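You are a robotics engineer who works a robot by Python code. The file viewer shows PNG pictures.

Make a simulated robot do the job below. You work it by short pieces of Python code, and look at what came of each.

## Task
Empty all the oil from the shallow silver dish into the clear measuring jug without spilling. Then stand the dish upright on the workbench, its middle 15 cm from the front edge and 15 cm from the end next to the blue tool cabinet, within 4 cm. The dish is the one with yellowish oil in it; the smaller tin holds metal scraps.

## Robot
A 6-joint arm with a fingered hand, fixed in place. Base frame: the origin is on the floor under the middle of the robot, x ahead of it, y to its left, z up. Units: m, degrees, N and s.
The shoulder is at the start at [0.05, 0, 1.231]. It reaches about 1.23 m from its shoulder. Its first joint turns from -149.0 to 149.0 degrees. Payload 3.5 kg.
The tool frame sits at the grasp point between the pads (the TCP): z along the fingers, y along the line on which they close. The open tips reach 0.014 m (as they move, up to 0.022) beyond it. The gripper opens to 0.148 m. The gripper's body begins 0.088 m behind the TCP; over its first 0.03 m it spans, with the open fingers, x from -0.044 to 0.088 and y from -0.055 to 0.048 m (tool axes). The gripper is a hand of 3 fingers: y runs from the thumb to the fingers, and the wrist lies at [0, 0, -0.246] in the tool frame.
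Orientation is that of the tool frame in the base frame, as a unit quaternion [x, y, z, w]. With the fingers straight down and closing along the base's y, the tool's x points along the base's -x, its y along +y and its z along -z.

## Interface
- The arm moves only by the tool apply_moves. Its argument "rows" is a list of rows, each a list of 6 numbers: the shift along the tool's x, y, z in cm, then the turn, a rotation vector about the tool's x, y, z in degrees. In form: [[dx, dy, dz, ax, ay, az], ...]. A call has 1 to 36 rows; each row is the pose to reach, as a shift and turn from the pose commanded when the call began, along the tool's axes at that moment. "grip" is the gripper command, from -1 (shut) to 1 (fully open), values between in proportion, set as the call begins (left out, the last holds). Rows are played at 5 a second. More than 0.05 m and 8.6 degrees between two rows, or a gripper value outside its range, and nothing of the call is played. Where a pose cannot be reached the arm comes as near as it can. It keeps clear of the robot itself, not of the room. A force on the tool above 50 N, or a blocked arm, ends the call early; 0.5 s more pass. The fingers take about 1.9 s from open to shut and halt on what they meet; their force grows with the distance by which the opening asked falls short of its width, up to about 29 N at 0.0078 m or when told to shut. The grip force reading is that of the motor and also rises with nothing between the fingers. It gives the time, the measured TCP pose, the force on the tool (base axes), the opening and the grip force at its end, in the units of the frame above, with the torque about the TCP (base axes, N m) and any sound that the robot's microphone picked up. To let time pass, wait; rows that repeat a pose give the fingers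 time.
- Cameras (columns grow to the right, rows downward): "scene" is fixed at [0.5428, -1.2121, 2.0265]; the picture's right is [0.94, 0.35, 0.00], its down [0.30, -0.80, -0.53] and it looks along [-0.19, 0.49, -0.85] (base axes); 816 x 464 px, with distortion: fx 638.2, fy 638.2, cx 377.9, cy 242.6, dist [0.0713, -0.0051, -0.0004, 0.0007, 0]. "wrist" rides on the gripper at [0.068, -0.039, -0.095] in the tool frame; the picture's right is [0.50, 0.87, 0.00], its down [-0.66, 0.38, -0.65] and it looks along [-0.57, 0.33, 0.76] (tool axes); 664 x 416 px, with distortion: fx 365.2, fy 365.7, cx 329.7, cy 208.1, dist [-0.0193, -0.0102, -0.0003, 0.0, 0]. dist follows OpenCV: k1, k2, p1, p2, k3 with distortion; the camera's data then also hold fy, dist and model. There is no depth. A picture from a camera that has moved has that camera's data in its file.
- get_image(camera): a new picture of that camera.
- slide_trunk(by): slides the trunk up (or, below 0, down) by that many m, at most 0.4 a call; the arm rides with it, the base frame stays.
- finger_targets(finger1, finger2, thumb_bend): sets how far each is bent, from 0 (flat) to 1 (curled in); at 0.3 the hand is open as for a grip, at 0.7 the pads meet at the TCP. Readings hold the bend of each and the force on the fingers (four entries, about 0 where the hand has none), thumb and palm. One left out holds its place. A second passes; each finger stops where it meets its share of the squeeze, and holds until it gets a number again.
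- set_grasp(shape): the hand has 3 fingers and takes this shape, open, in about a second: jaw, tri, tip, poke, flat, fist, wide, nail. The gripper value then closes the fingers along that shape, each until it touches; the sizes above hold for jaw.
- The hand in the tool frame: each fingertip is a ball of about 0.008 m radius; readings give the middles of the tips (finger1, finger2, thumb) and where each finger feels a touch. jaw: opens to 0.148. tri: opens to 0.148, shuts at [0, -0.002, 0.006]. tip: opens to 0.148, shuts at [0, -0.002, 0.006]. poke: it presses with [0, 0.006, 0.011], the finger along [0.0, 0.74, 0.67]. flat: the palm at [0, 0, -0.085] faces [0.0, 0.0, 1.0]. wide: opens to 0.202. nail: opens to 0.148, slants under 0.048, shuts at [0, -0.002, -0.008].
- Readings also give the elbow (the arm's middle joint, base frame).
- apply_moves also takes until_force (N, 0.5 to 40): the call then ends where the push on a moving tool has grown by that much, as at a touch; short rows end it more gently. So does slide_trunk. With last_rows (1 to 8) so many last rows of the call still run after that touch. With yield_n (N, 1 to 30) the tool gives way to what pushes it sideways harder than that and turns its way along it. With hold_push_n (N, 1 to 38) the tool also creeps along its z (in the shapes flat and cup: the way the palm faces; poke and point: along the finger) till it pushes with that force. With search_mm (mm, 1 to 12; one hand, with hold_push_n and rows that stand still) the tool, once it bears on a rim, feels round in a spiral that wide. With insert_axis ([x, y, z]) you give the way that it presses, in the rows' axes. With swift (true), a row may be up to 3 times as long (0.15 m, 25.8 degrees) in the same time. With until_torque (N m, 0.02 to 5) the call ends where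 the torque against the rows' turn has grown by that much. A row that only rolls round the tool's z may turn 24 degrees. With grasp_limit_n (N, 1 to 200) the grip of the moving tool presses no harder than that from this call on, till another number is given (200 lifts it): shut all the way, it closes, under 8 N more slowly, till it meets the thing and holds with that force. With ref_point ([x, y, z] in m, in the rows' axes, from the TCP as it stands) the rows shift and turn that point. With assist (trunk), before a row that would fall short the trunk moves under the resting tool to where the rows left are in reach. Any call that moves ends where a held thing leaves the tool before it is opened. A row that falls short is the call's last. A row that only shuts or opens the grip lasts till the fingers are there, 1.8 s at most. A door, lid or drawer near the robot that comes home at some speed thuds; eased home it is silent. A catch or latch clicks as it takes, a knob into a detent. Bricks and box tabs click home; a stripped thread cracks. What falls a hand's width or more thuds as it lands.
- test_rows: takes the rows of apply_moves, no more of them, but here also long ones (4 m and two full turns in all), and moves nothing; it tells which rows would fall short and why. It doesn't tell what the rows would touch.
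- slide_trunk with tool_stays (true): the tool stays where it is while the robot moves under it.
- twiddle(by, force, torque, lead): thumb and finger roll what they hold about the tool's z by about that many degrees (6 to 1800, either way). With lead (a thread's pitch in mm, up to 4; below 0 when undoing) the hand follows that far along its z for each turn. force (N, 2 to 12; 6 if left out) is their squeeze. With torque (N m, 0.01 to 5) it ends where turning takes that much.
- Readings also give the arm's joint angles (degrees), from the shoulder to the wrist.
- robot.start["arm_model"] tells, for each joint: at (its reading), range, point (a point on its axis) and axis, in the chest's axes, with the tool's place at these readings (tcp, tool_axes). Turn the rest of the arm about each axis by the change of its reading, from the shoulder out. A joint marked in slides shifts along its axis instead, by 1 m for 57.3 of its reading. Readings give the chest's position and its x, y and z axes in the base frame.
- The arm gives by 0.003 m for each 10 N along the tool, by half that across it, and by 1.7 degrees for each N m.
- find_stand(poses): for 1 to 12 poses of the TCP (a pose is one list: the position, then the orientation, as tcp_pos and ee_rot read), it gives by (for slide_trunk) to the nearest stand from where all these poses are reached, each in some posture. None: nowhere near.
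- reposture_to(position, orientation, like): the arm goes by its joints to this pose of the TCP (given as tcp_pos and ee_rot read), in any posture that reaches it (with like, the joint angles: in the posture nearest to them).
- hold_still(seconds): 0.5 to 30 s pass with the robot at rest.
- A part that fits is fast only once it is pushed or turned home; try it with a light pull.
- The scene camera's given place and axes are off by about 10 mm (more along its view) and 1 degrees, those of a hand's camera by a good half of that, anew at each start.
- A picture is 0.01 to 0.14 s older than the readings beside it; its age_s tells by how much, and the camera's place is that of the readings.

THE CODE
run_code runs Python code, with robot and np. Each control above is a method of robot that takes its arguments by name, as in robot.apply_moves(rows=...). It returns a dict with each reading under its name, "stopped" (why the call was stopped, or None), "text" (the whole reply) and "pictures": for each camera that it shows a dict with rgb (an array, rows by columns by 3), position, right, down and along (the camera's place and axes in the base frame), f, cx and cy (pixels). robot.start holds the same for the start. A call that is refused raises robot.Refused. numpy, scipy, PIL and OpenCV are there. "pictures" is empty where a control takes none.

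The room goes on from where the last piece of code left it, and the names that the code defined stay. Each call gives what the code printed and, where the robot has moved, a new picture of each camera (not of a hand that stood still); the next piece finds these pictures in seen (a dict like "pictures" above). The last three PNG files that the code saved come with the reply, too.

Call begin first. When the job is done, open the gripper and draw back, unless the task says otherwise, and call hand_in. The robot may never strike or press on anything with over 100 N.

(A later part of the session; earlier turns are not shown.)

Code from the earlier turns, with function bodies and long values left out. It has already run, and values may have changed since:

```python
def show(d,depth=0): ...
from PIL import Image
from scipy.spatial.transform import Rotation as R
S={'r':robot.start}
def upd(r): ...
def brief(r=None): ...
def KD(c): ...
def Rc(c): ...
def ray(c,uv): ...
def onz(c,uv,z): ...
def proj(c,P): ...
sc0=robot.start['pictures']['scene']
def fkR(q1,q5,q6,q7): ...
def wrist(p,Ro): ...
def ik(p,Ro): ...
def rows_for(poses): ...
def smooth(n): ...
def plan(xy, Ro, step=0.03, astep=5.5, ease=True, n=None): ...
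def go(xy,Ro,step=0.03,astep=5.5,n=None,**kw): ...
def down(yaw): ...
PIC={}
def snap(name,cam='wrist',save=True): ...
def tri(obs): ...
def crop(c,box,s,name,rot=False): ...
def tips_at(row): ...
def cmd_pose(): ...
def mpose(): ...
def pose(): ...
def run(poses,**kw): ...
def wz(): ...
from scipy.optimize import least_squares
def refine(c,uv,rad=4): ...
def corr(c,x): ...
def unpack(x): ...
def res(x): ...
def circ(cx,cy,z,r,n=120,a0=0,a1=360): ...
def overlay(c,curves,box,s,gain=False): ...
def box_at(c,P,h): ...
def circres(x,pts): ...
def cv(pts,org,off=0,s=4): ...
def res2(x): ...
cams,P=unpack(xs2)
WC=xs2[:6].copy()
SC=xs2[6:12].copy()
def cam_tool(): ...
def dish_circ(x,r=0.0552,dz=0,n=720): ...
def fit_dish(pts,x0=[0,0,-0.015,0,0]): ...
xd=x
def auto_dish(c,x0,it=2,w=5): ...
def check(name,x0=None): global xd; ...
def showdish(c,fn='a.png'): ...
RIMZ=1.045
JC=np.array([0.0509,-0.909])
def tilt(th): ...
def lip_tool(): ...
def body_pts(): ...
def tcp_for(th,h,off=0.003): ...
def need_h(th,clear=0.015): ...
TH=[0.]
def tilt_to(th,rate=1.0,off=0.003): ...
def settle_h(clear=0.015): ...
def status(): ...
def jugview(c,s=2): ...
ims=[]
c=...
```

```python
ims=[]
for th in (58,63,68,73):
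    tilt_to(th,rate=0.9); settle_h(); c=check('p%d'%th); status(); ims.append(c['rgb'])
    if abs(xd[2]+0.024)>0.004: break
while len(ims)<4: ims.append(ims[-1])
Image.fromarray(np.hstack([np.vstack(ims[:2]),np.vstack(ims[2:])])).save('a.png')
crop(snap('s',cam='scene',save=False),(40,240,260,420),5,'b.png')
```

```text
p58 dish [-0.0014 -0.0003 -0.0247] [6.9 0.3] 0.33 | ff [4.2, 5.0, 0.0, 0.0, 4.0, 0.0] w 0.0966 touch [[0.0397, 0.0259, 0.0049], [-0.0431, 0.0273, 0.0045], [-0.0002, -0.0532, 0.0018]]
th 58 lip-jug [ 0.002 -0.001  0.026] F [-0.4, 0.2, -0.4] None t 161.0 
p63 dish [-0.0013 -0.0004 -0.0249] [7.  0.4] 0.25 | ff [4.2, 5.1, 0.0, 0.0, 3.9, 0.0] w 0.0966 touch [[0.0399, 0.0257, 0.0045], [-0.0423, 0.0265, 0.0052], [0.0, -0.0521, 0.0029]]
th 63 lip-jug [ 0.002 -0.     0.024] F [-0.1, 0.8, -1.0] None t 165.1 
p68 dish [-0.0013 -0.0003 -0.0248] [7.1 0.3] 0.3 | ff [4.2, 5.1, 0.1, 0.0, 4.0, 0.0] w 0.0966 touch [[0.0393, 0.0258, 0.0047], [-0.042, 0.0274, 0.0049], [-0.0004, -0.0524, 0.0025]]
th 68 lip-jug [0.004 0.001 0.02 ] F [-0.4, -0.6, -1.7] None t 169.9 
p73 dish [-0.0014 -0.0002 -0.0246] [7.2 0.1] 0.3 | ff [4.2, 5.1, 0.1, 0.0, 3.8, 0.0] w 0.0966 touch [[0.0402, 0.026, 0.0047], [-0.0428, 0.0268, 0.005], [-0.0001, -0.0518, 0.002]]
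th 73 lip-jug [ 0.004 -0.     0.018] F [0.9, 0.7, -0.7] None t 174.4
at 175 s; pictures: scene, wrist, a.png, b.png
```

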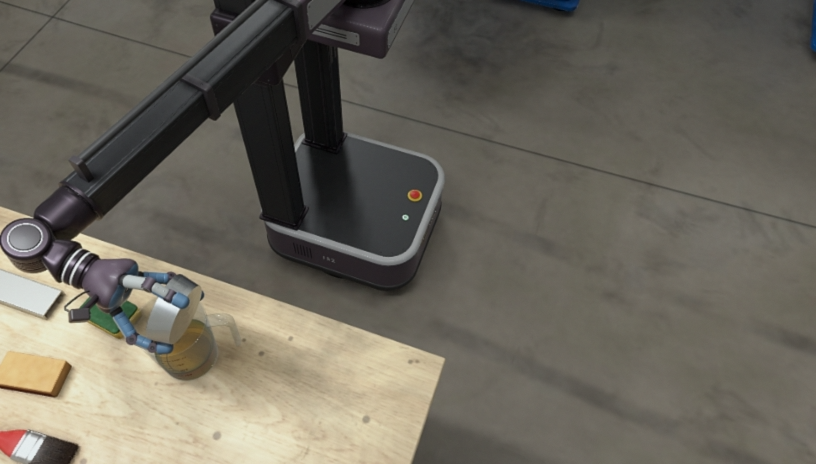

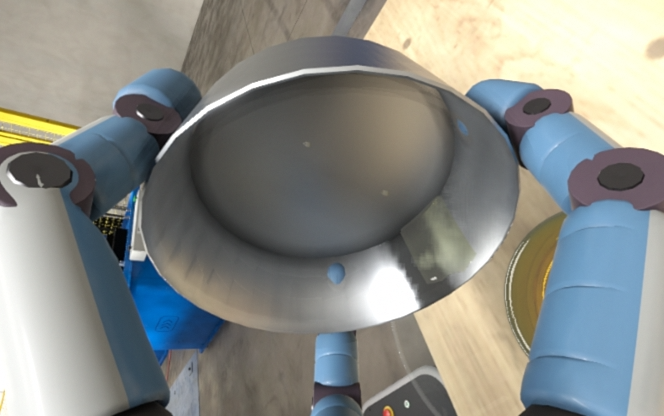

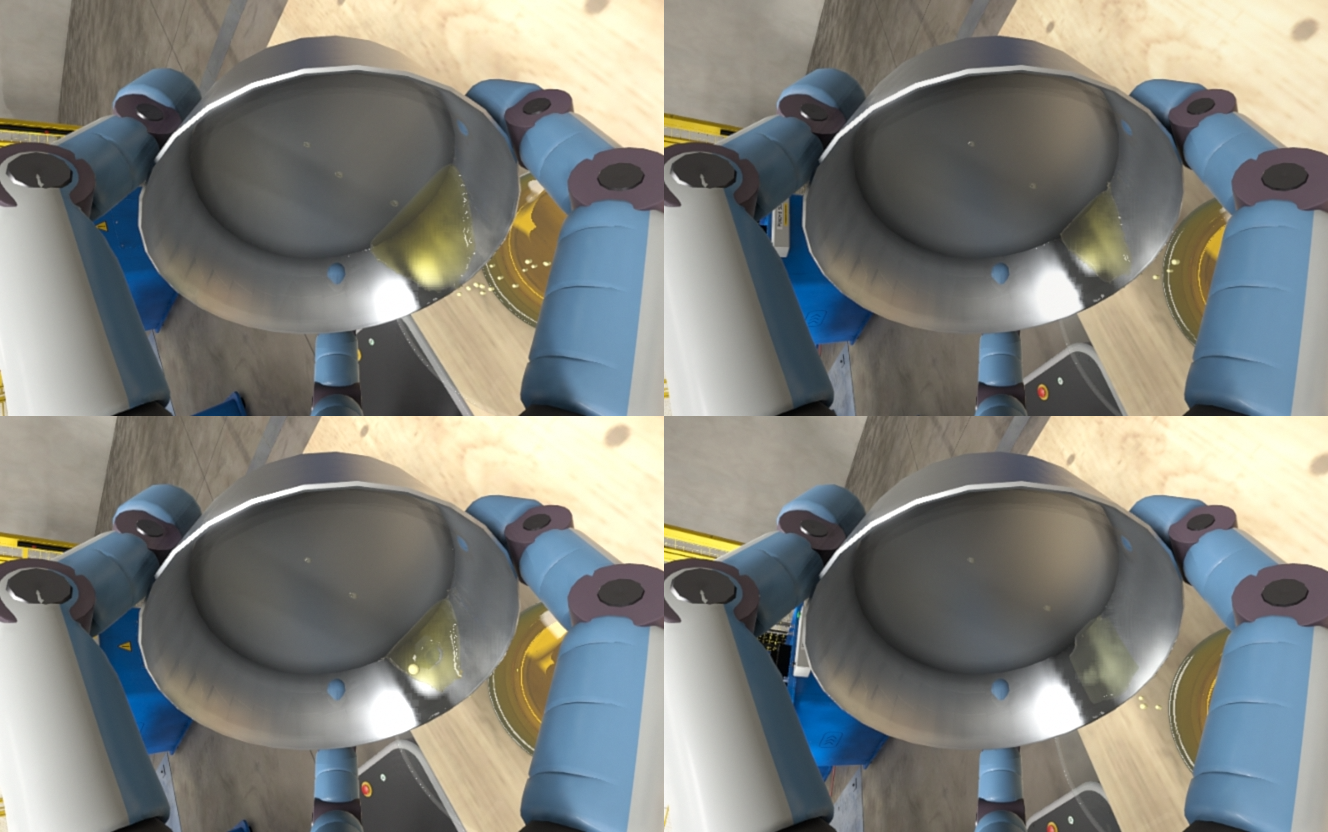

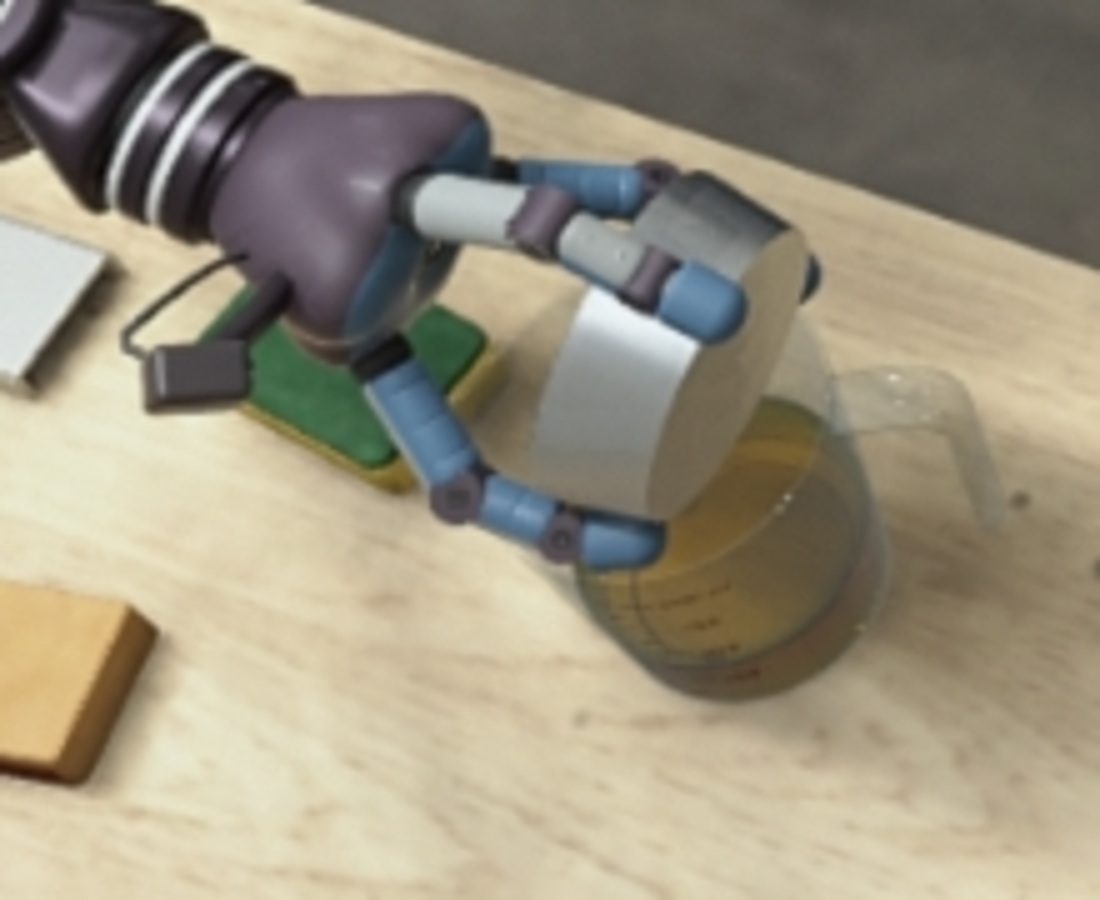

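```python
ims=[]
for th in (79,85,91,97):
    tilt_to(th,rate=1.0,off=0.006); settle_h(0.02); c=check('p%d'%th); status(); ims.append(c['rgb'])
    if abs(xd[2]+0.024)>0.004: break
r=upd(robot.hold_still(seconds=8)); c=check('pe'); status()
while len(ims)<4: ims.append(ims[-1])
Image.fromarray(np.hstack([np.vstack(ims[:2]),np.vstack(ims[2:])])).save('a.png')
crop(c,(120,30,600,400),3,'b.png')
```

```text
p79 dish [-0.0015 -0.0003 -0.0246] [7.1 0.2] 0.3 | ff [4.3, 5.0, 0.0, 0.0, 3.9, 0.0] w 0.0966 touch [[0.0398, 0.0264, 0.0053], [-0.0437, 0.0272, 0.0047], [0.0002, -0.0517, 0.0019]]
th 79 lip-jug [0.005 0.001 0.02 ] F [0.3, -0.3, -1.3] None t 178.9 
p85 dish [-0.0015 -0.0001 -0.0245] [ 7.3 -0.1] 0.29 | ff [4.2, 4.9, 0.0, 0.1, 3.8, 0.0] w 0.0966 touch [[0.0401, 0.026, 0.004], [-0.0432, 0.0269, 0.0053], [0.0001, -0.0519, 0.0023]]
th 85 lip-jug [0.006 0.001 0.021] F [0.0, -0.6, -0.9] None t 183.6 
p91 dish [-0.0014 -0.     -0.0246] [ 7.4 -0. ] 0.3 | ff [4.3, 4.9, 0.0, 0.0, 3.8, 0.0] w 0.0966 touch [[0.0403, 0.026, 0.0048], [-0.0428, 0.027, 0.0047], [-0.0003, -0.0524, 0.0022]]
th 91 lip-jug [ 0.006 -0.001  0.02 ] F [0.3, 0.8, -1.3] None t 188.3 
p97 dish [-0.0015 -0.0001 -0.0247] [7.3 0.2] 0.33 | ff [4.3, 5.0, 0.1, 0.0, 3.7, 0.0] w 0.0966 touch [[0.0401, 0.025, 0.0053], [-0.0433, 0.0273, 0.0053], [0.0002, -0.0516, 0.0016]]
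th 97 lip-jug [ 0.007 -0.     0.026] F [-0.4, -0.3, -0.1] None t 192.0 
pe dish [-0.0011  0.0001 -0.0247] [7.3 0.1] 0.36 | ff [4.7, 5.0, 0.1, 0.1, 3.3, 0.0] w 0.0967 touch [[0.0417, 0.026, 0.0043], [-0.0433, 0.0273, 0.0052], [0.0, -0.0529, 0.0025]]
th 97 lip-jug [ 0.007 -0.     0.026] F [-0.1, 0.2, -1.1] [0.04, 0.06, -0.79] t 200.0
at 200 s; pictures: scene, wrist, a.png, b.png
```

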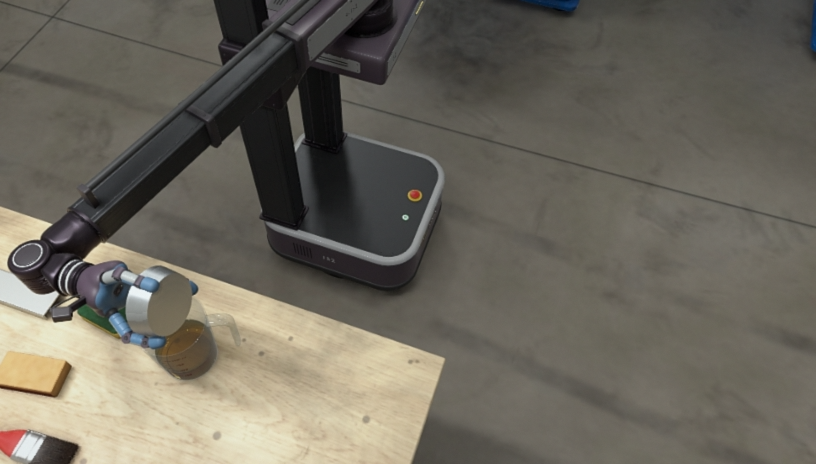

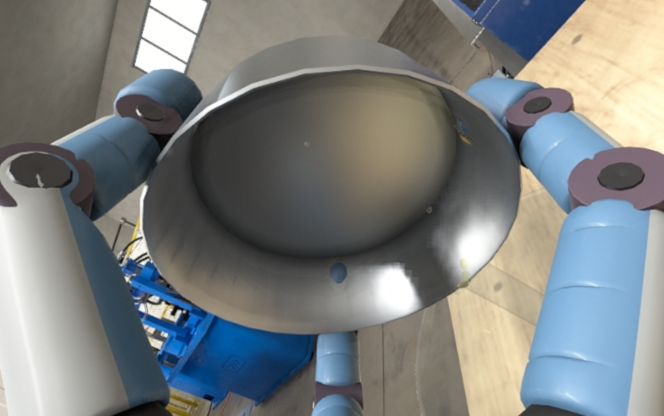

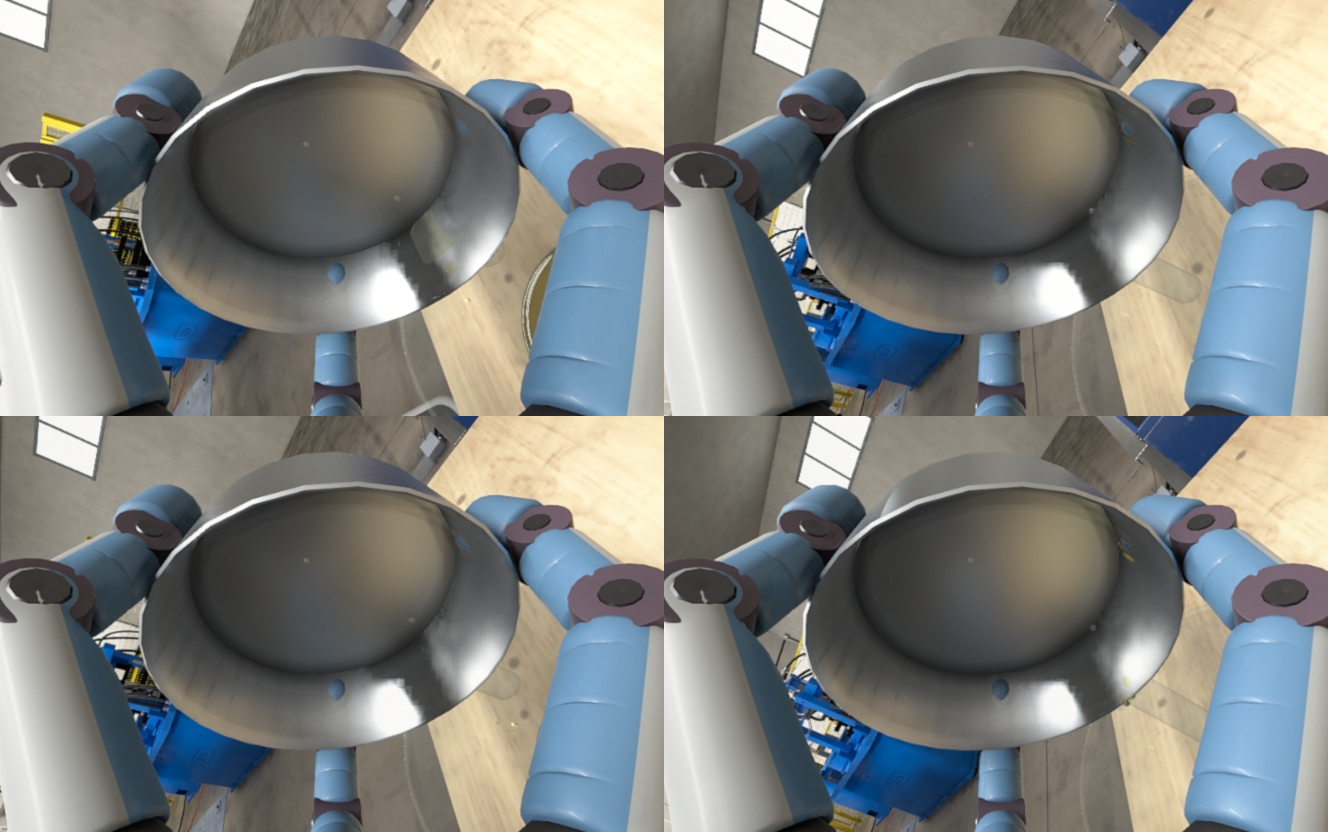

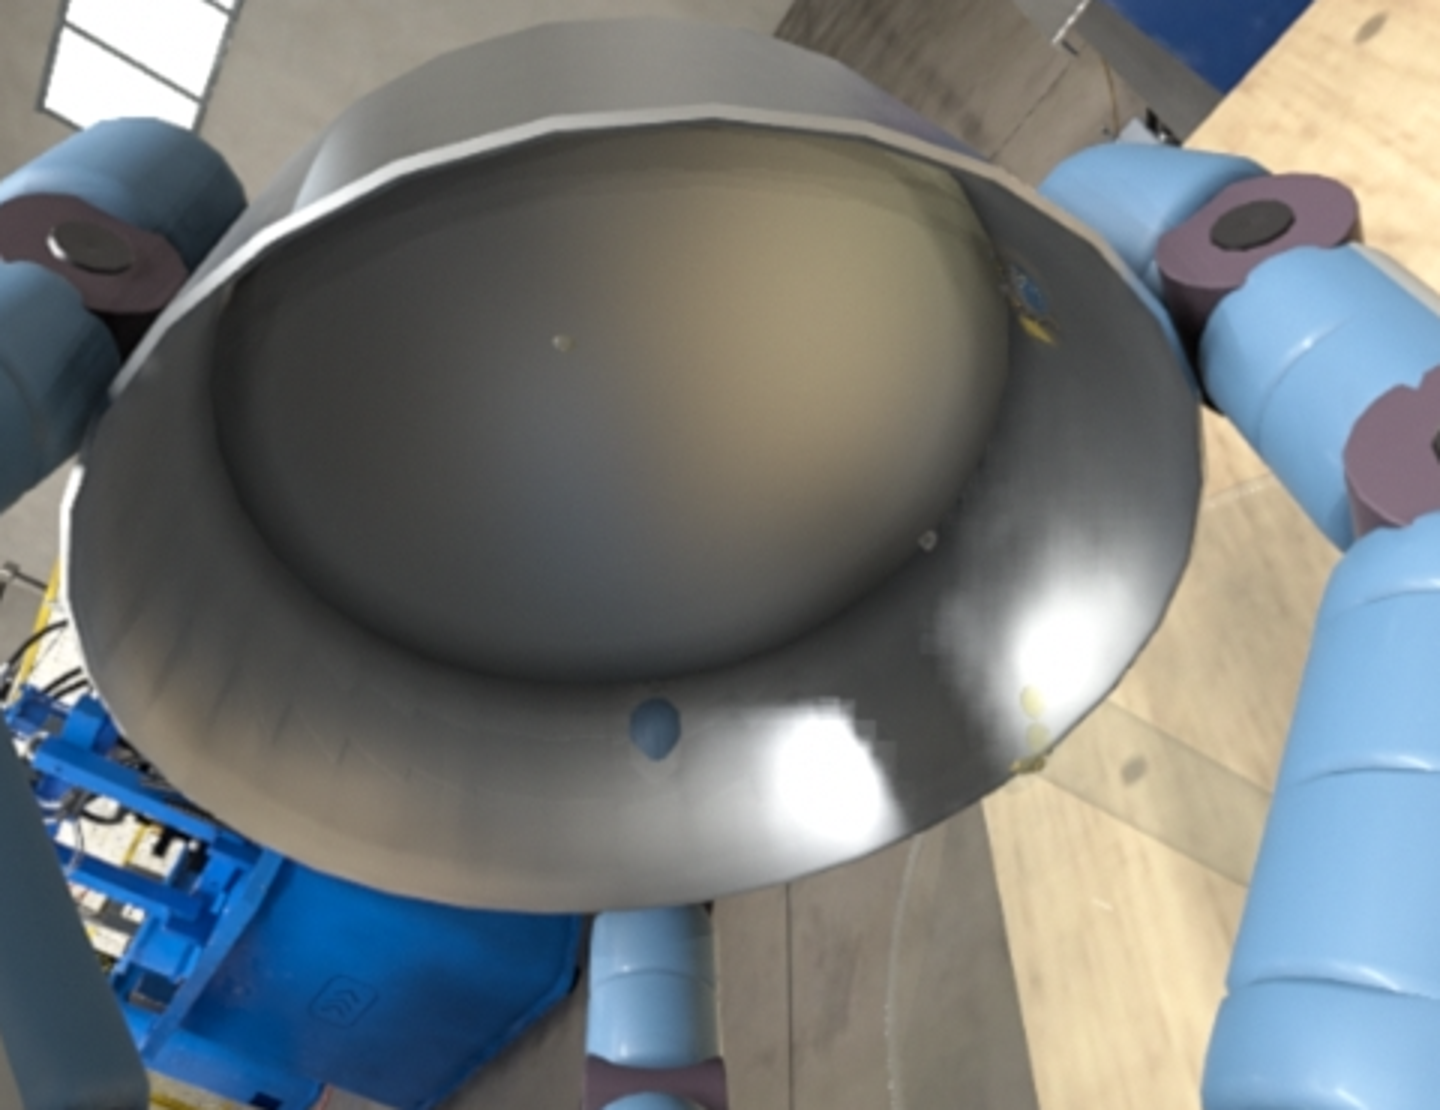

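```python
tilt_to(105,rate=1.0,off=0.006); settle_h(0.022); check('p105'); status()
r=upd(robot.hold_still(seconds=15)); c=check('pe2'); status()
crop(c,(120,30,600,400),3,'b.png')
```

```text
p105 dish [-0.0016 -0.0001 -0.0249] [7.  0.5] 0.34 | ff [4.2, 5.4, 0.0, 0.1, 3.9, 0.0] w 0.096 touch [[0.0407, 0.0258, 0.0051], [-0.0427, 0.0275, 0.005], [-0.0006, -0.0522, 0.0018]]
th 105 lip-jug [ 0.005 -0.     0.041] F [0.3, 1.1, -0.2] None t 203.7 
pe2 dish [-0.0014  0.0002 -0.0245] [6.7 0.3] 0.3 | ff [3.9, 5.4, 0.1, 0.1, 3.8, 0.0] w 0.0968 touch [[0.0412, 0.026, 0.0055], [-0.0432, 0.0272, 0.0048], [-0.0013, -0.0532, -0.0162]]
th 105 lip-jug [ 0.005 -0.     0.041] F [-0.2, -0.1, -1.3] [-0.03, -0.03, -0.87] t 218.7
at 219 s; pictures: scene, wrist, b.png
```

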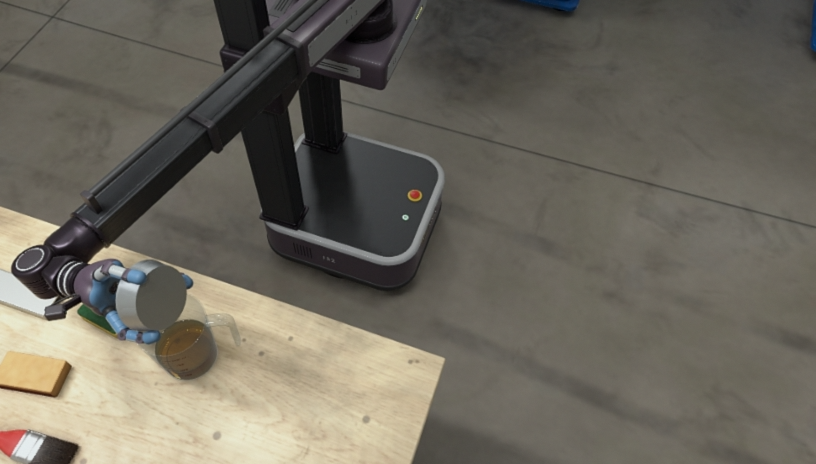

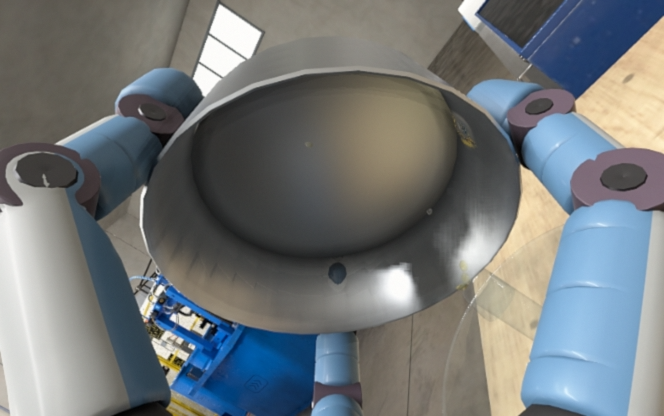

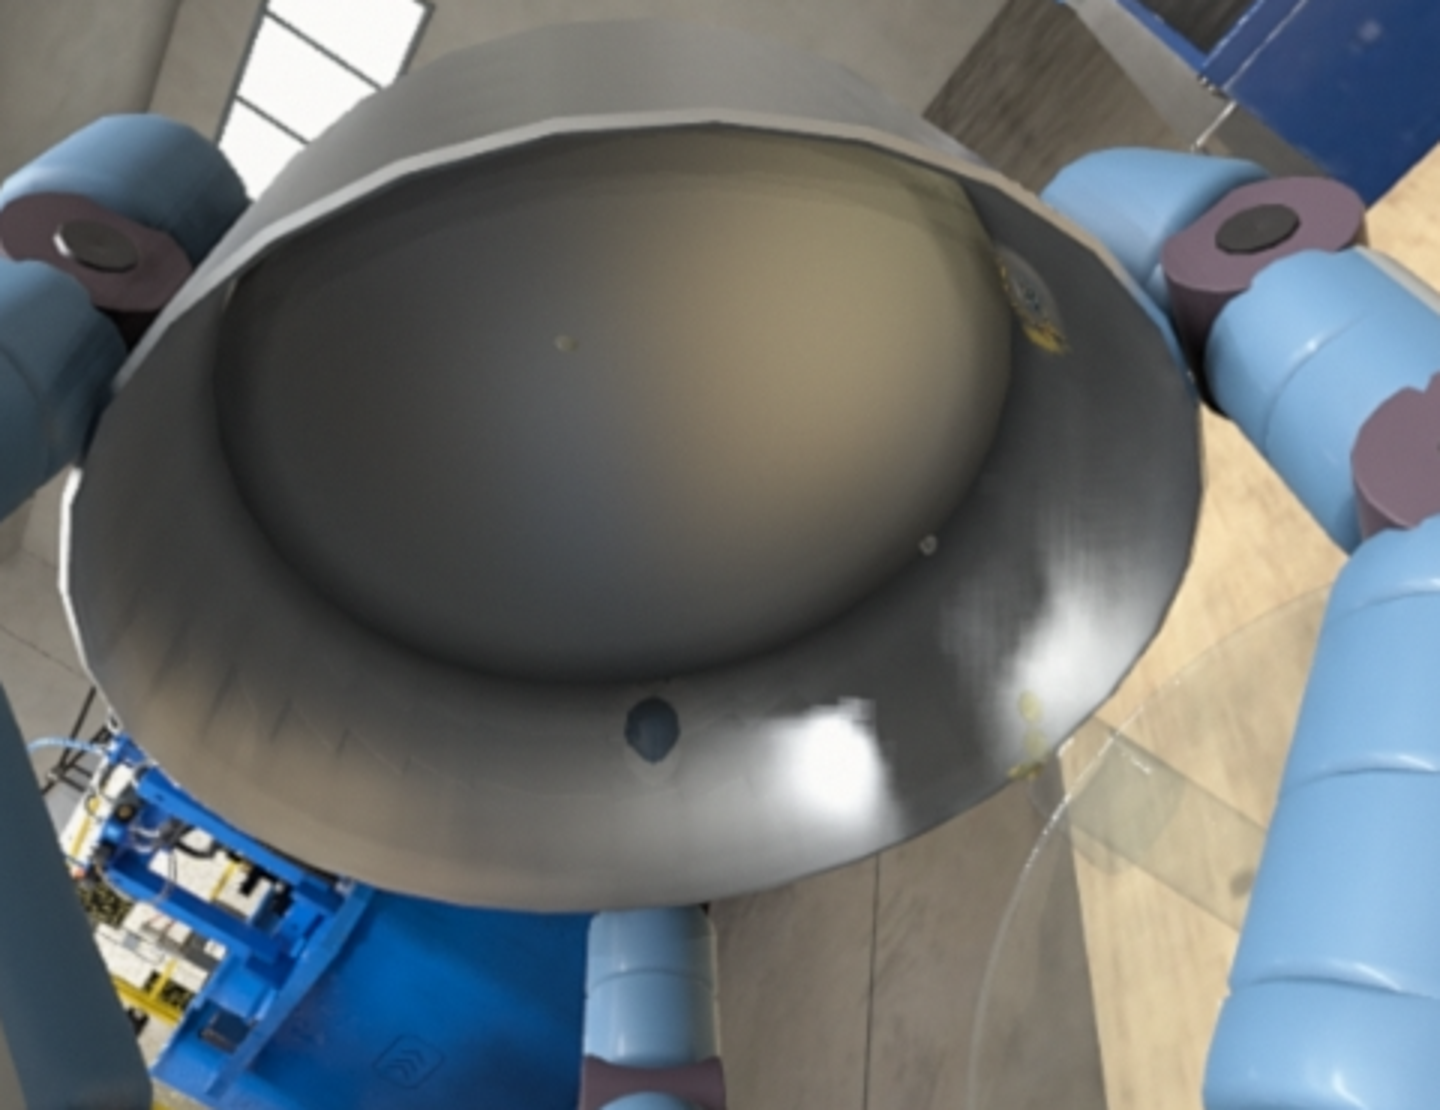

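```python
for th in (88,72,55,30,0):
    p0,R0=pose(); hn=max(need_h(t,0.025) for t in np.linspace(th,TH[0],8)); d=hn-wrist(p0,R0)[2]
    if d>0.002: r=upd(robot.slide_trunk(by=float(d)))
    r=tilt_to(th,rate=1.8,off=0.003); check('b%d'%th); status()
    if r['stopped'] or abs(xd[2]+0.024)>0.005: break
brief()
```

```text
b88 dish [-0.0014  0.0001 -0.0246] [6.8 0.3] 0.31 | ff [3.9, 5.4, 0.0, 0.0, 3.8, 0.1] w 0.0968 touch [[0.041, 0.0256, 0.0048], [-0.0429, 0.027, 0.0048], [-0.0009, -0.0523, -0.0152]]
th 88 lip-jug [ 0.003 -0.002  0.025] F [-0.1, -0.3, -0.2] None t 222.3 
b72 dish [-0.0013  0.0002 -0.0245] [6.9 0.2] 0.28 | ff [3.9, 5.5, 0.0, 0.0, 3.8, 0.0] w 0.0968 touch [[0.0411, 0.0261, 0.0044], [-0.043, 0.0268, 0.0056], [-0.0019, -0.0535, -0.0162]]
th 72 lip-jug [0.003 0.    0.029] F [0.8, -0.1, -0.5] None t 225.8 
b55 dish [-0.0011 -0.0001 -0.0251] [6.6 0.7] 0.28 | ff [4.0, 5.2, 0.0, 0.0, 3.7, 0.0] w 0.0968 touch [[0.0409, 0.0252, 0.0052], [-0.0429, 0.0277, 0.0057], [-0.001, -0.0531, -0.0155]]
th 55 lip-jug [ 0.002 -0.001  0.039] F [0.7, -0.9, -0.6] None t 229.3 
b30 dish [-0.0014  0.     -0.0245] [6.5 0.1] 0.27 | ff [4.5, 4.8, 0.0, 0.0, 3.2, 0.0] w 0.0967 touch [[0.0413, 0.0255, 0.0053], [-0.0427, 0.0271, 0.0049], [-0.0009, -0.0531, -0.0161]]
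th 30 lip-jug [ 0.004 -0.001  0.051] F [0.0, 0.2, -1.1] None t 234.3 
b0 dish [-0.0018 -0.0004 -0.0243] [6.3 0.1] 0.28 | ff [4.2, 5.3, 0.1, 0.0, 3.8, 0.0] w 0.0966 touch [[0.0405, 0.0254, 0.0058], [-0.0431, 0.0262, 0.0051], [-0.0008, -0.0541, -0.0157]]
th 0 lip-jug [0.004 0.001 0.063] F [0.6, -0.2, -1.9] None t 238.7 
{'t': 238.7, 'stopped': None, 'tcp_pos': [0.1091, -0.9099, 1.0895], 'ee_rot': [-0.707, 0.707, -0.001, 0.001], 'contact_force': [0.6, -0.2, -1.9], 'wrist_torque': [0.0, -0.01, 0.01], 'width': 0.0966, 'finger_force': 6.4, 'joint angles': [86.4, 0.0, 13.1, 13.9, 0.1, -90.0, 93.6], 'trunk travel left (down, up)': [-0.851, 0.119]}
at 239 s; pictures: scene, wrist
```

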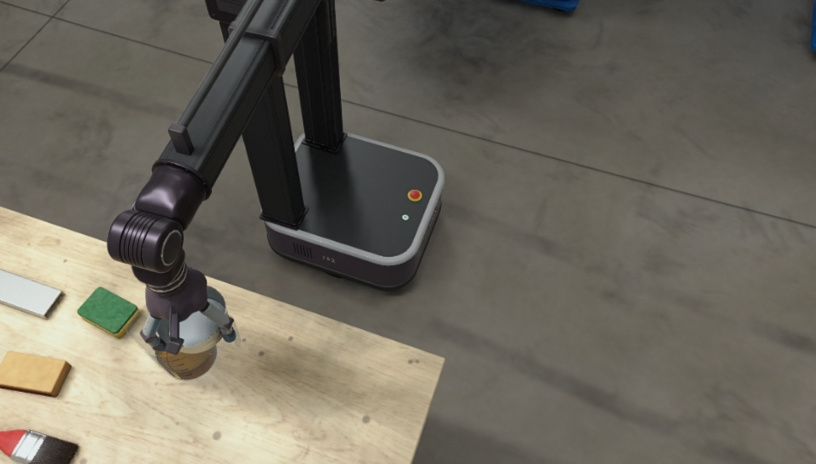

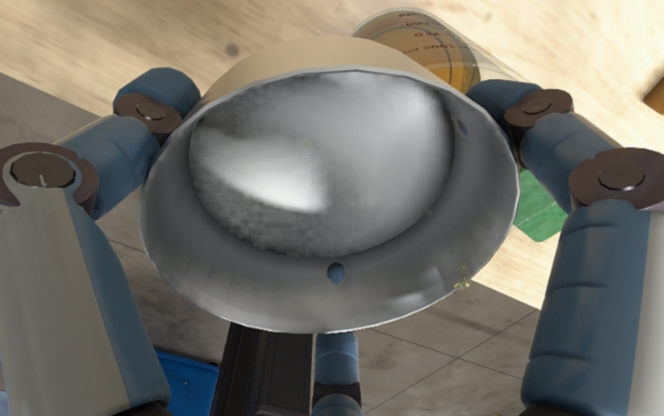

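```python
print(onz(cams['sc'],[(444.2,358.2),(412,463),(0,207)],0.9)); print(onz(cams['w4'],[(475,14),(449,359),(130,79)],0.9))
TGT=np.array([0.349,-0.899])
Ro=down(-270); bc=R.from_rotvec([xd[3],xd[4],0]).apply([0,0,0.035])+xd[:3]
r=go(TGT-Ro.apply(bc)[:2],Ro,n=28); check('q0')
r=upd(robot.slide_trunk(by=0.93-r['tcp_pos'][2],until_force=4)); brief(); check('q1')
for i in range(10):
    r=upd(robot.slide_trunk(by=-0.003,until_force=2.0)); print(r['tcp_pos'],r['contact_force'],r['finger forces'],r['stopped'])
    if r['stopped'] or r['contact_force'][2]>1.2: break
check('q2')
```

```text
[[ 0.4972 -0.7503  0.9   ]
 [ 0.5011 -0.9499  0.9   ]
 [-0.4875 -0.7507  0.9   ]]
[[ 0.4973 -0.7483  0.9   ]
 [ 0.5006 -1.4444  0.9   ]
 [ 0.1355 -0.7498  0.9   ]]
q0 dish [-0.0018 -0.0005 -0.0244] [6.6 0. ] 0.27 | ff [4.1, 5.1, 0.0, 0.1, 3.9, 0.0] w 0.0964 touch [[0.0413, 0.0253, 0.0049], [-0.0431, 0.0257, 0.0048], [-0.0012, -0.0544, -0.0155]]
{'t': 255.0, 'stopped': None, 'tcp_pos': [0.3445, -0.8996, 0.9304], 'ee_rot': [-0.707, 0.707, -0.001, 0.001], 'contact_force': [0.1, 0.5, -1.3], 'wrist_torque': [0.02, 0.01, -0.01], 'width': 0.096, 'finger_force': 5.5, 'joint angles': [71.9, 0.0, 14.2, 14.9, 0.1, -90.0, 108.1], 'trunk travel left (down, up)': [-0.69, 0.28]}
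q1 dish [-0.0007 -0.0009 -0.025 ] [6.8 0.3] 0.38 | ff [4.3, 4.7, 0.0, 0.0, 3.6, 0.1] w 0.096 touch [[0.0416, 0.0246, 0.0053], [-0.0422, 0.0269, 0.0048], [-0.0003, -0.0527, 0.0015]]
[0.3451, -0.8989, 0.927] [0.3, -0.2, -1.1] [4.3, 4.7, 0.1, 0.0, 3.7, 0.0] None
[0.3447, -0.9012, 0.9229] [-0.2, -0.9, 0.1] [4.3, 4.6, 0.0, 0.0, 3.7, 0.0] None
[0.3456, -0.9015, 0.9225] [-0.1, 0.4, -1.6] [4.1, 5.3, 0.1, 0.0, 3.5, 0.0] None
[0.3437, -0.8998, 0.9176] [0.7, 0.4, -0.5] [4.1, 5.3, 0.1, 0.0, 3.3, 0.1] None
[0.3446, -0.9007, 0.9153] [0.6, -0.4, -1.3] [3.8, 4.7, 0.0, 0.0, 3.4, 0.0] the force on the tool changed by as much as was asked; the commanded pose is now the measured one
q2 dish [-0.0009 -0.0009 -0.0248] [6.6 0.4] 0.32 | ff [3.8, 4.7, 0.0, 0.0, 3.4, 0.0] w 0.0964 touch [[0.0412, 0.0262, 0.0052], [-0.0426, 0.0255, 0.0047], [0.0003, -0.0538, 0.0021]]
at 259 s; pictures: scene, wrist
```

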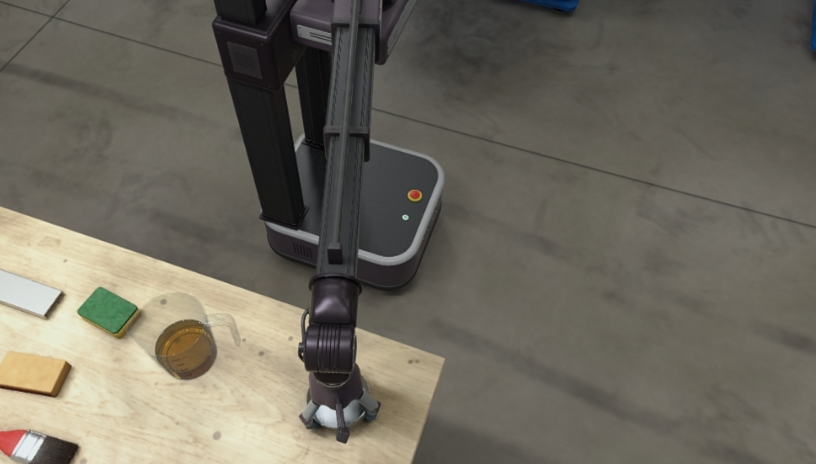

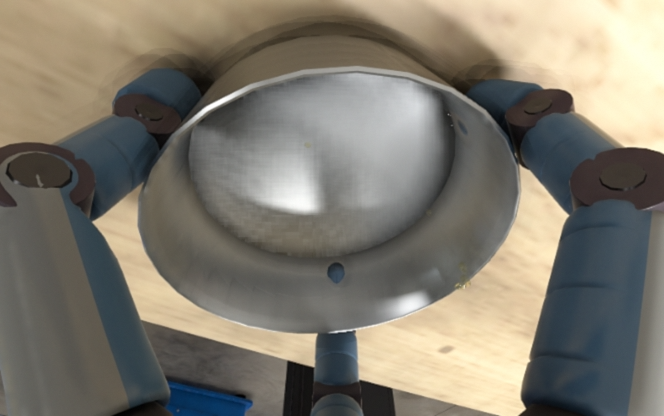

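```python
r=upd(robot.apply_moves(rows=[[0]*6]*6,grasp_limit_n=1.5)); check('r0'); print(r['contact_force'])
for g in (0.38,0.45,0.55,0.8):
    r=upd(robot.apply_moves(rows=[[0]*6]*5,grip=g)); print(g,r['width'],r['finger forces'],r['contact_force'],r['stopped'],[l for l in r['text'].split('\n') if 'sound' in l or 'hear' in l])
c=check('r1',x0=[0,0,-0.019,0.02,0]); showdish(c); print(r['text'])
```

```text
r0 dish [-0.001  -0.0014 -0.0245] [6.2 0.2] 0.3 | ff [0.8, 1.1, 0.0, 0.1, 0.8, 0.0] w 0.0983 touch [[0.0405, 0.0251, 0.005], [-0.0425, 0.0256, 0.0048], [-0.0016, -0.0537, -0.0158]]
[0.7, 0.6, -0.3]
0.38 0.1013 [0.2, 0.2, 0.1, 0.0, 0.3, 0.1] [0.3, 0.3, -0.8] None []
0.45 0.1082 [0.0, 0.0, 0.1, 0.0, 0.0, 0.0] [0.5, -0.3, -0.4] None []
0.55 0.1129 [0.0, 0.1, 0.0, 0.1, 0.0, 0.0] [-0.6, -0.4, -0.9] None []
0.8 0.1329 [0.0, 0.1, 0.0, 0.0, 0.0, 0.0] [-0.3, -0.2, 0.8] None []
r1 dish [-0.0014 -0.002  -0.0187] [-0.1 -0.1] 0.33 | ff [0.0, 0.1, 0.0, 0.0, 0.0, 0.0] w 0.1329 touch None
t: 266.4
tcp_pos: [0.3445, -0.9009, 0.9155]
ee_rot: [-0.707, 0.707, -0.001, 0.001]
contact_force: [-0.3, -0.2, 0.8]
mean force: [0.07, 0.0, -0.13]
wrist_torque: [0.01, 0.03, -0.03]
width: 0.1329
finger_force: 0.0
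shape: jaw
bend: [0.34, 0.34, 0.34]
finger forces: [0.0, 0.1, 0.0, 0.0, 0.0, 0.0]
fingertips: [[0.0643, 0.0368, 0.0058], [-0.0644, 0.037, 0.0062], [-0.0007, -0.0757, 0.0059]]
joint angles: [71.9, 0.0, 14.2, 14.9, 0.1, -90.0, 108.1]
elbow: [0.314, -0.8074, 1.1618]
joints allow a turn about the tool's z of: [60.0, -280.0]
trunk travel left (down, up): [-0.676, 0.294]
chest position: [-0.0004, -0.0, 1.1617]
chest axes: [[1.0, 0.0, 0.0001], [0.0, 1.0, 0.0001], [-0.0001, -0.0001, 1.0]]
at 266 s; pictures: scene, wrist, a.png
```

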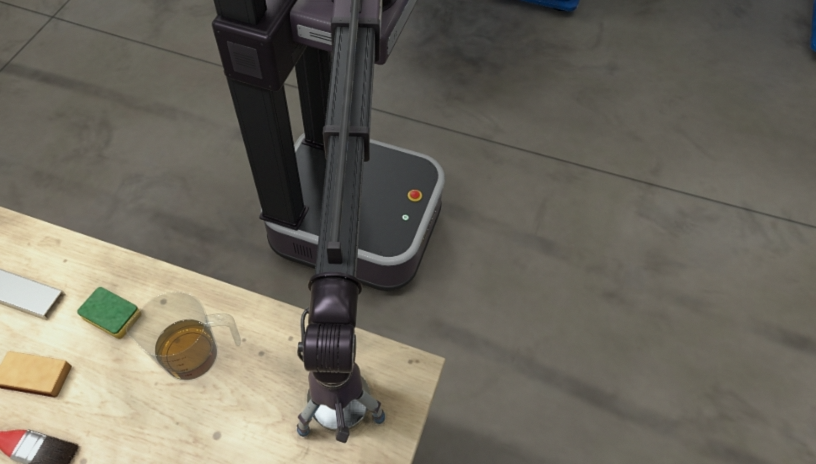

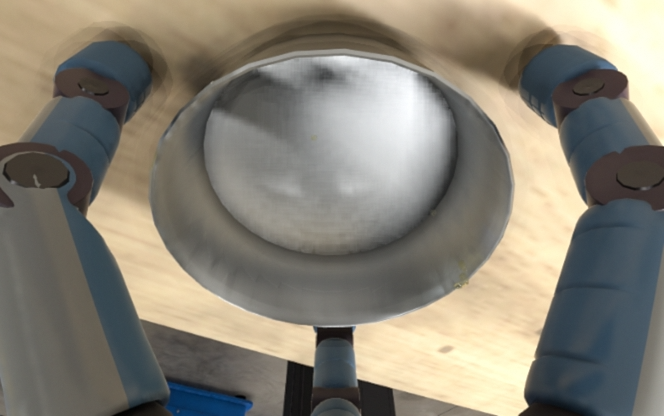

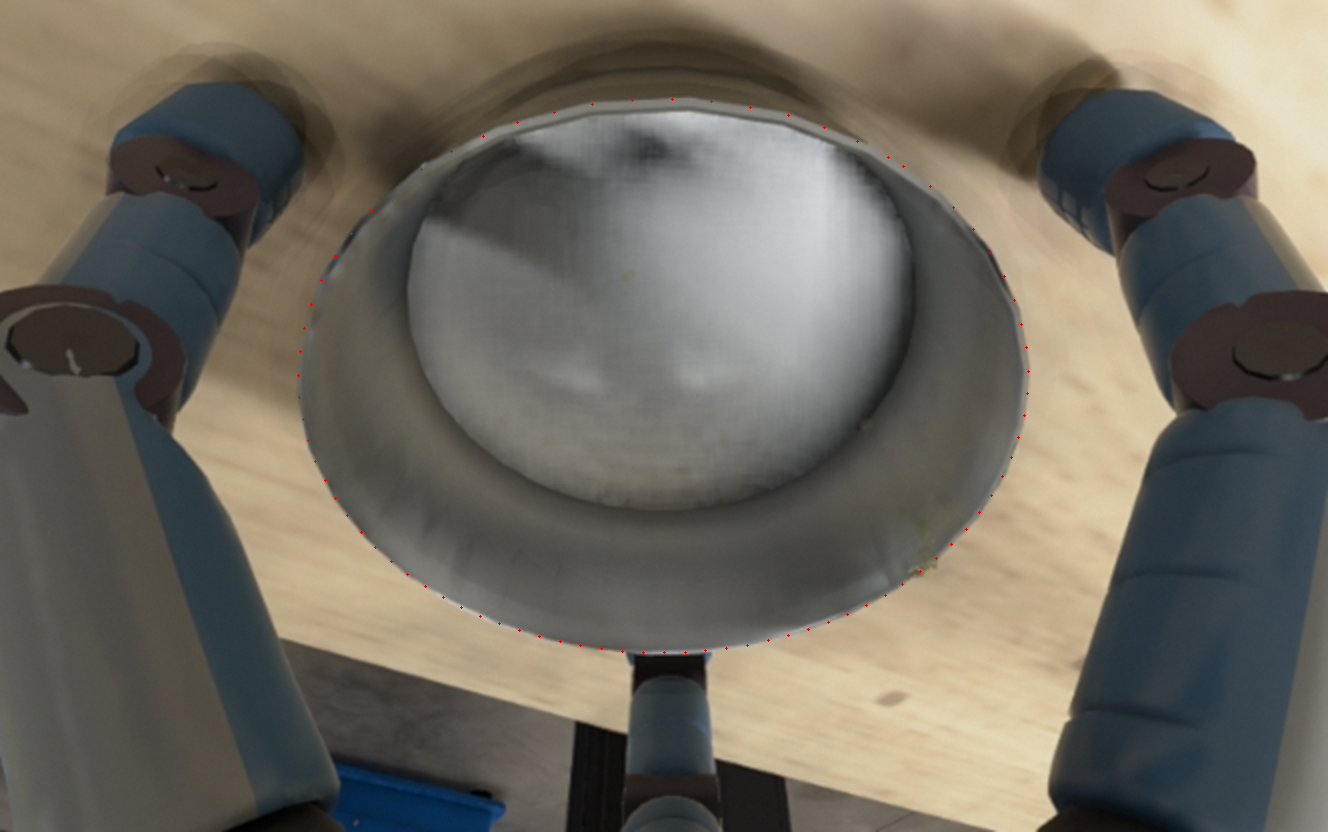

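```python
p,Ro=mpose(); print('dish centre',p+Ro.apply(xd[:3]))
r=upd(robot.apply_moves(rows=[[0]*6]*3,grip=1,grasp_limit_n=200))
r=upd(robot.slide_trunk(by=0.05,until_force=4)); r=upd(robot.slide_trunk(by=0.22)); brief()
r=go([0.16,-0.87],down(-210)); snap('f1',save=False)
r=go([0.12,-0.72],down(-140)); snap('f2',save=False)
Image.fromarray(np.vstack([np.hstack([PIC['w6']['rgb'],PIC['f1']['rgb']]),np.hstack([PIC['w5']['rgb'],PIC['f2']['rgb']])])).save('a.png')
r=go([0.16,-0.72],down(-210)); p,Ro=pose()
r=go([0.10,-0.72],R.from_euler('y',30,degrees=True)*down(-210)); c=snap('f3',save=False)
Image.fromarray(c['rgb']).rotate(180).resize((1328,832),Image.BICUBIC).save('b.png')
r=go([0.40,-0.60],down(-140)); brief()
```

```text
dish centre [ 0.3465 -0.8995  0.9342]
{'t': 274.2, 'stopped': None, 'tcp_pos': [0.3448, -0.9005, 1.1861], 'ee_rot': [-0.707, 0.707, -0.001, 0.001], 'contact_force': [-0.3, 0.5, 1.0], 'wrist_torque': [-0.02, -0.02, -0.03], 'width': 0.1479, 'finger_force': 0.0, 'joint angles': [71.9, 0.0, 14.2, 14.9, 0.1, -90.0, 108.1], 'trunk travel left (down, up)': [-0.946, 0.024]}
{'t': 294.1, 'stopped': None, 'tcp_pos': [0.3991, -0.6014, 1.1844], 'ee_rot': [0.94, 0.341, 0.001, 0.001], 'contact_force': [0.5, 0.3, -0.4], 'wrist_torque': [0.02, 0.0, 0.01], 'width': 0.1479, 'finger_force': 0.0, 'joint angles': [59.8, 0.0, 7.1, 7.6, 0.0, -89.9, -9.7], 'trunk travel left (down, up)': [-0.946, 0.024]}
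at 294 s; pictures: scene, wrist, a.png, b.png
```

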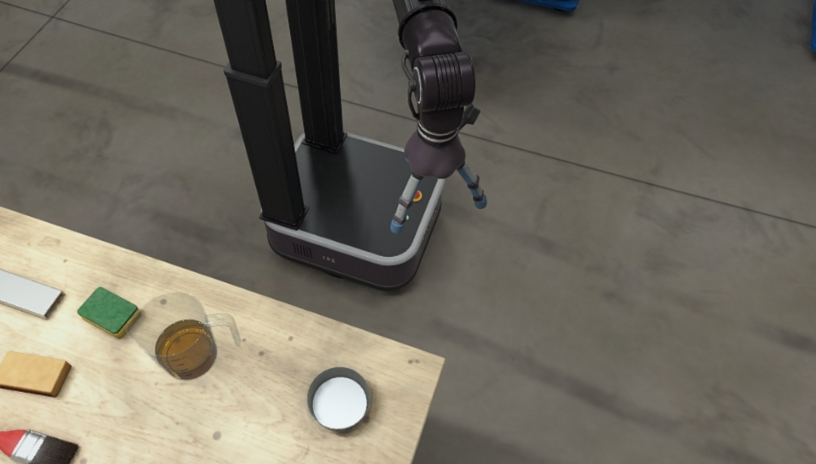

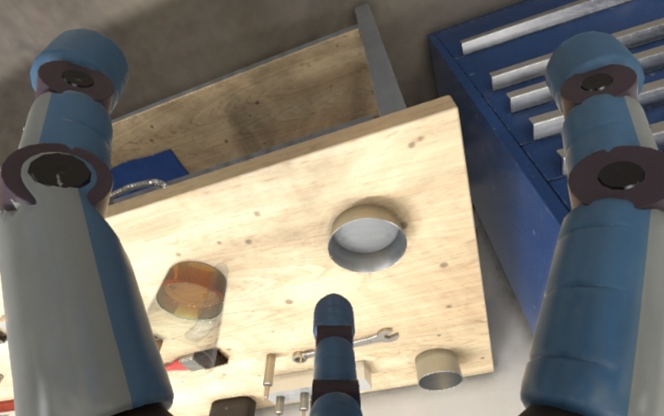

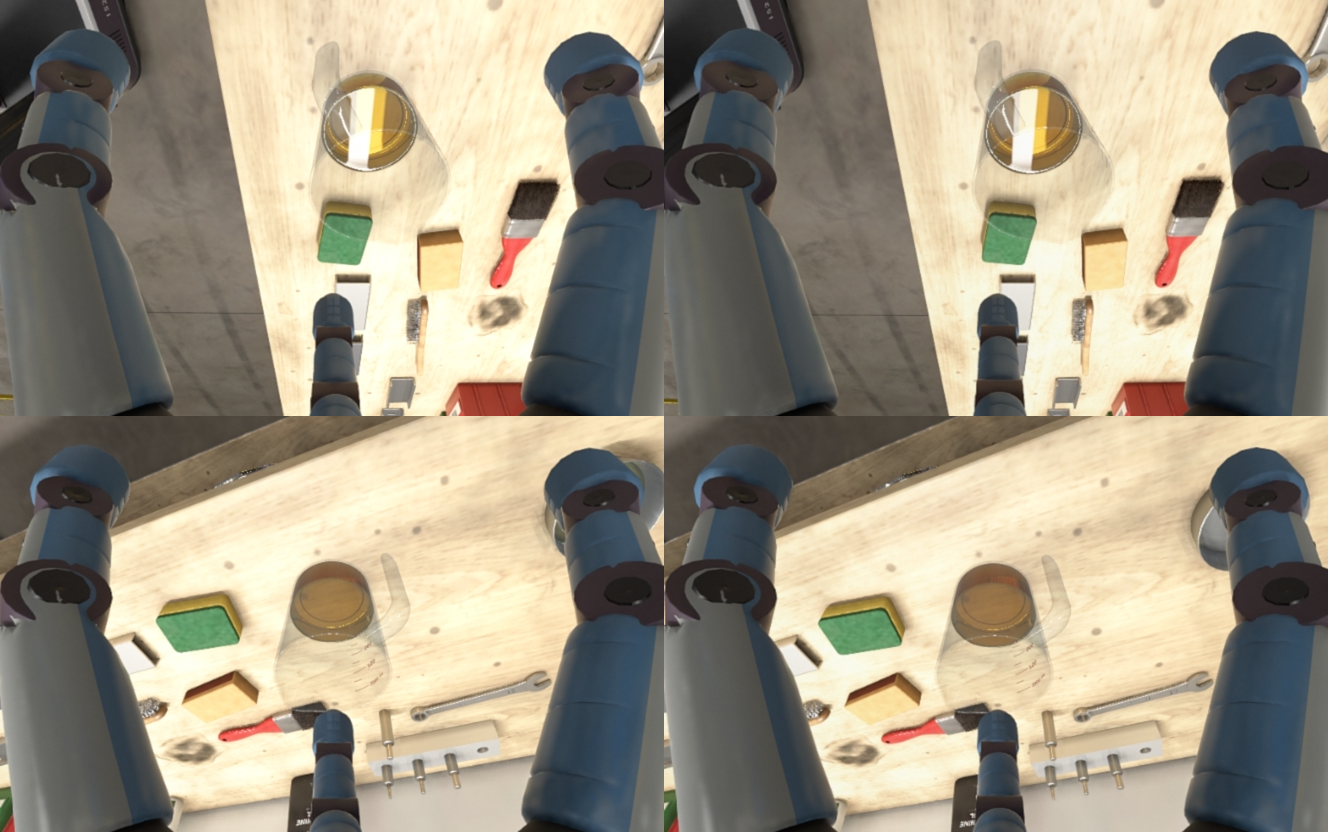

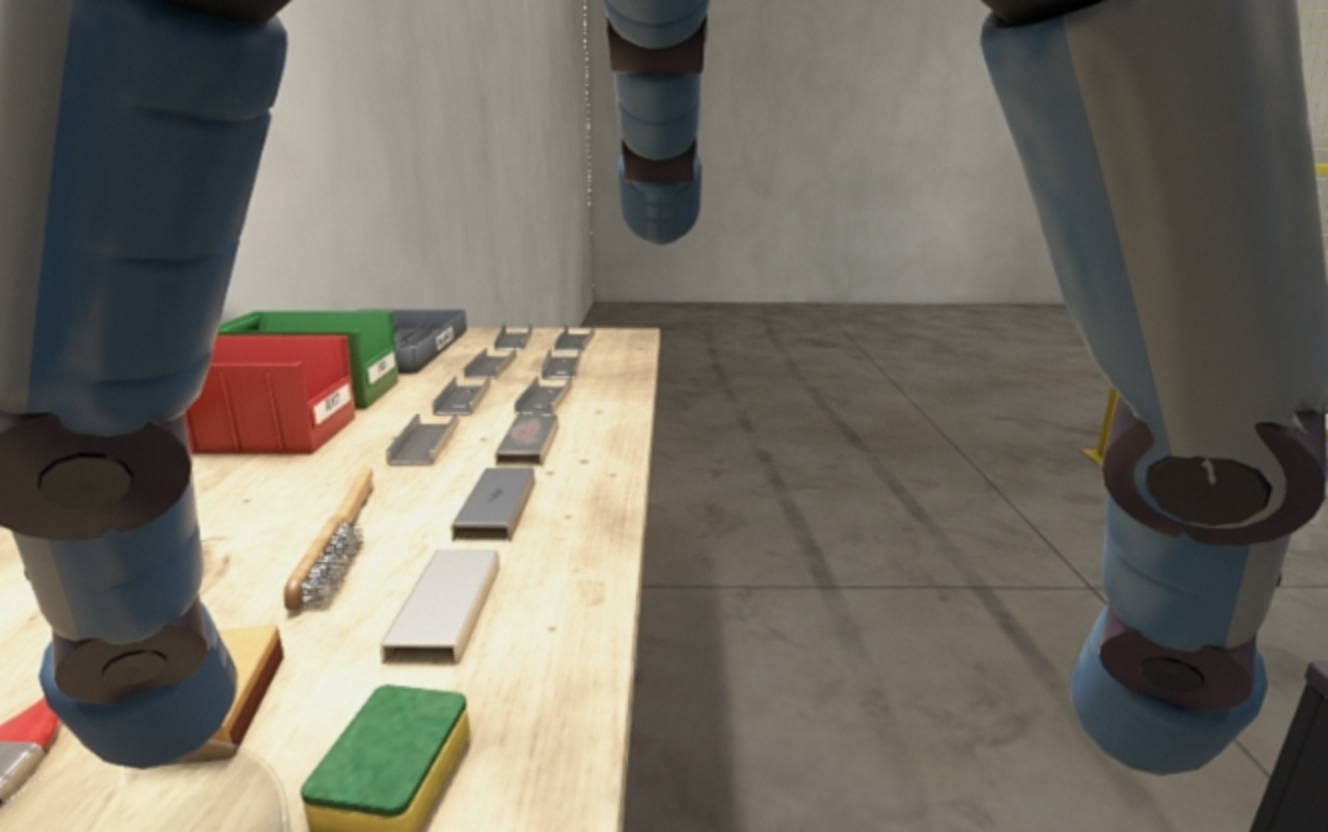

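```python
cs=corr(seen['scene'],SC); cw=corr(seen['wrist'],WC); cams['fs']=cs; cams['fw']=cw
s=least_squares(circres,[0.347,-0.9,0.9345,0.055],args=({'fs':[(307.5,399),(371.5,399),(340,367.5)],'fw':[(328.5,246),(406.5,240),(368,271.5),(366,217.5)]},),diff_step=1e-3)
print(s.x,'from end',0.499-s.x[0],'from front',-0.7495-s.x[1])
a=sc0['rgb'][250:464,60:460]; b=seen['scene']['rgb'][250:464,60:460]
Image.fromarray(np.vstack([a,b])).resize((1200,1284),Image.BICUBIC).save('a.png')
```

```text
[ 0.3479 -0.8979  0.9323  0.0554] from end 0.15110980799357077 from front 0.14841252515180337
at 294 s; pictures: a.png
```

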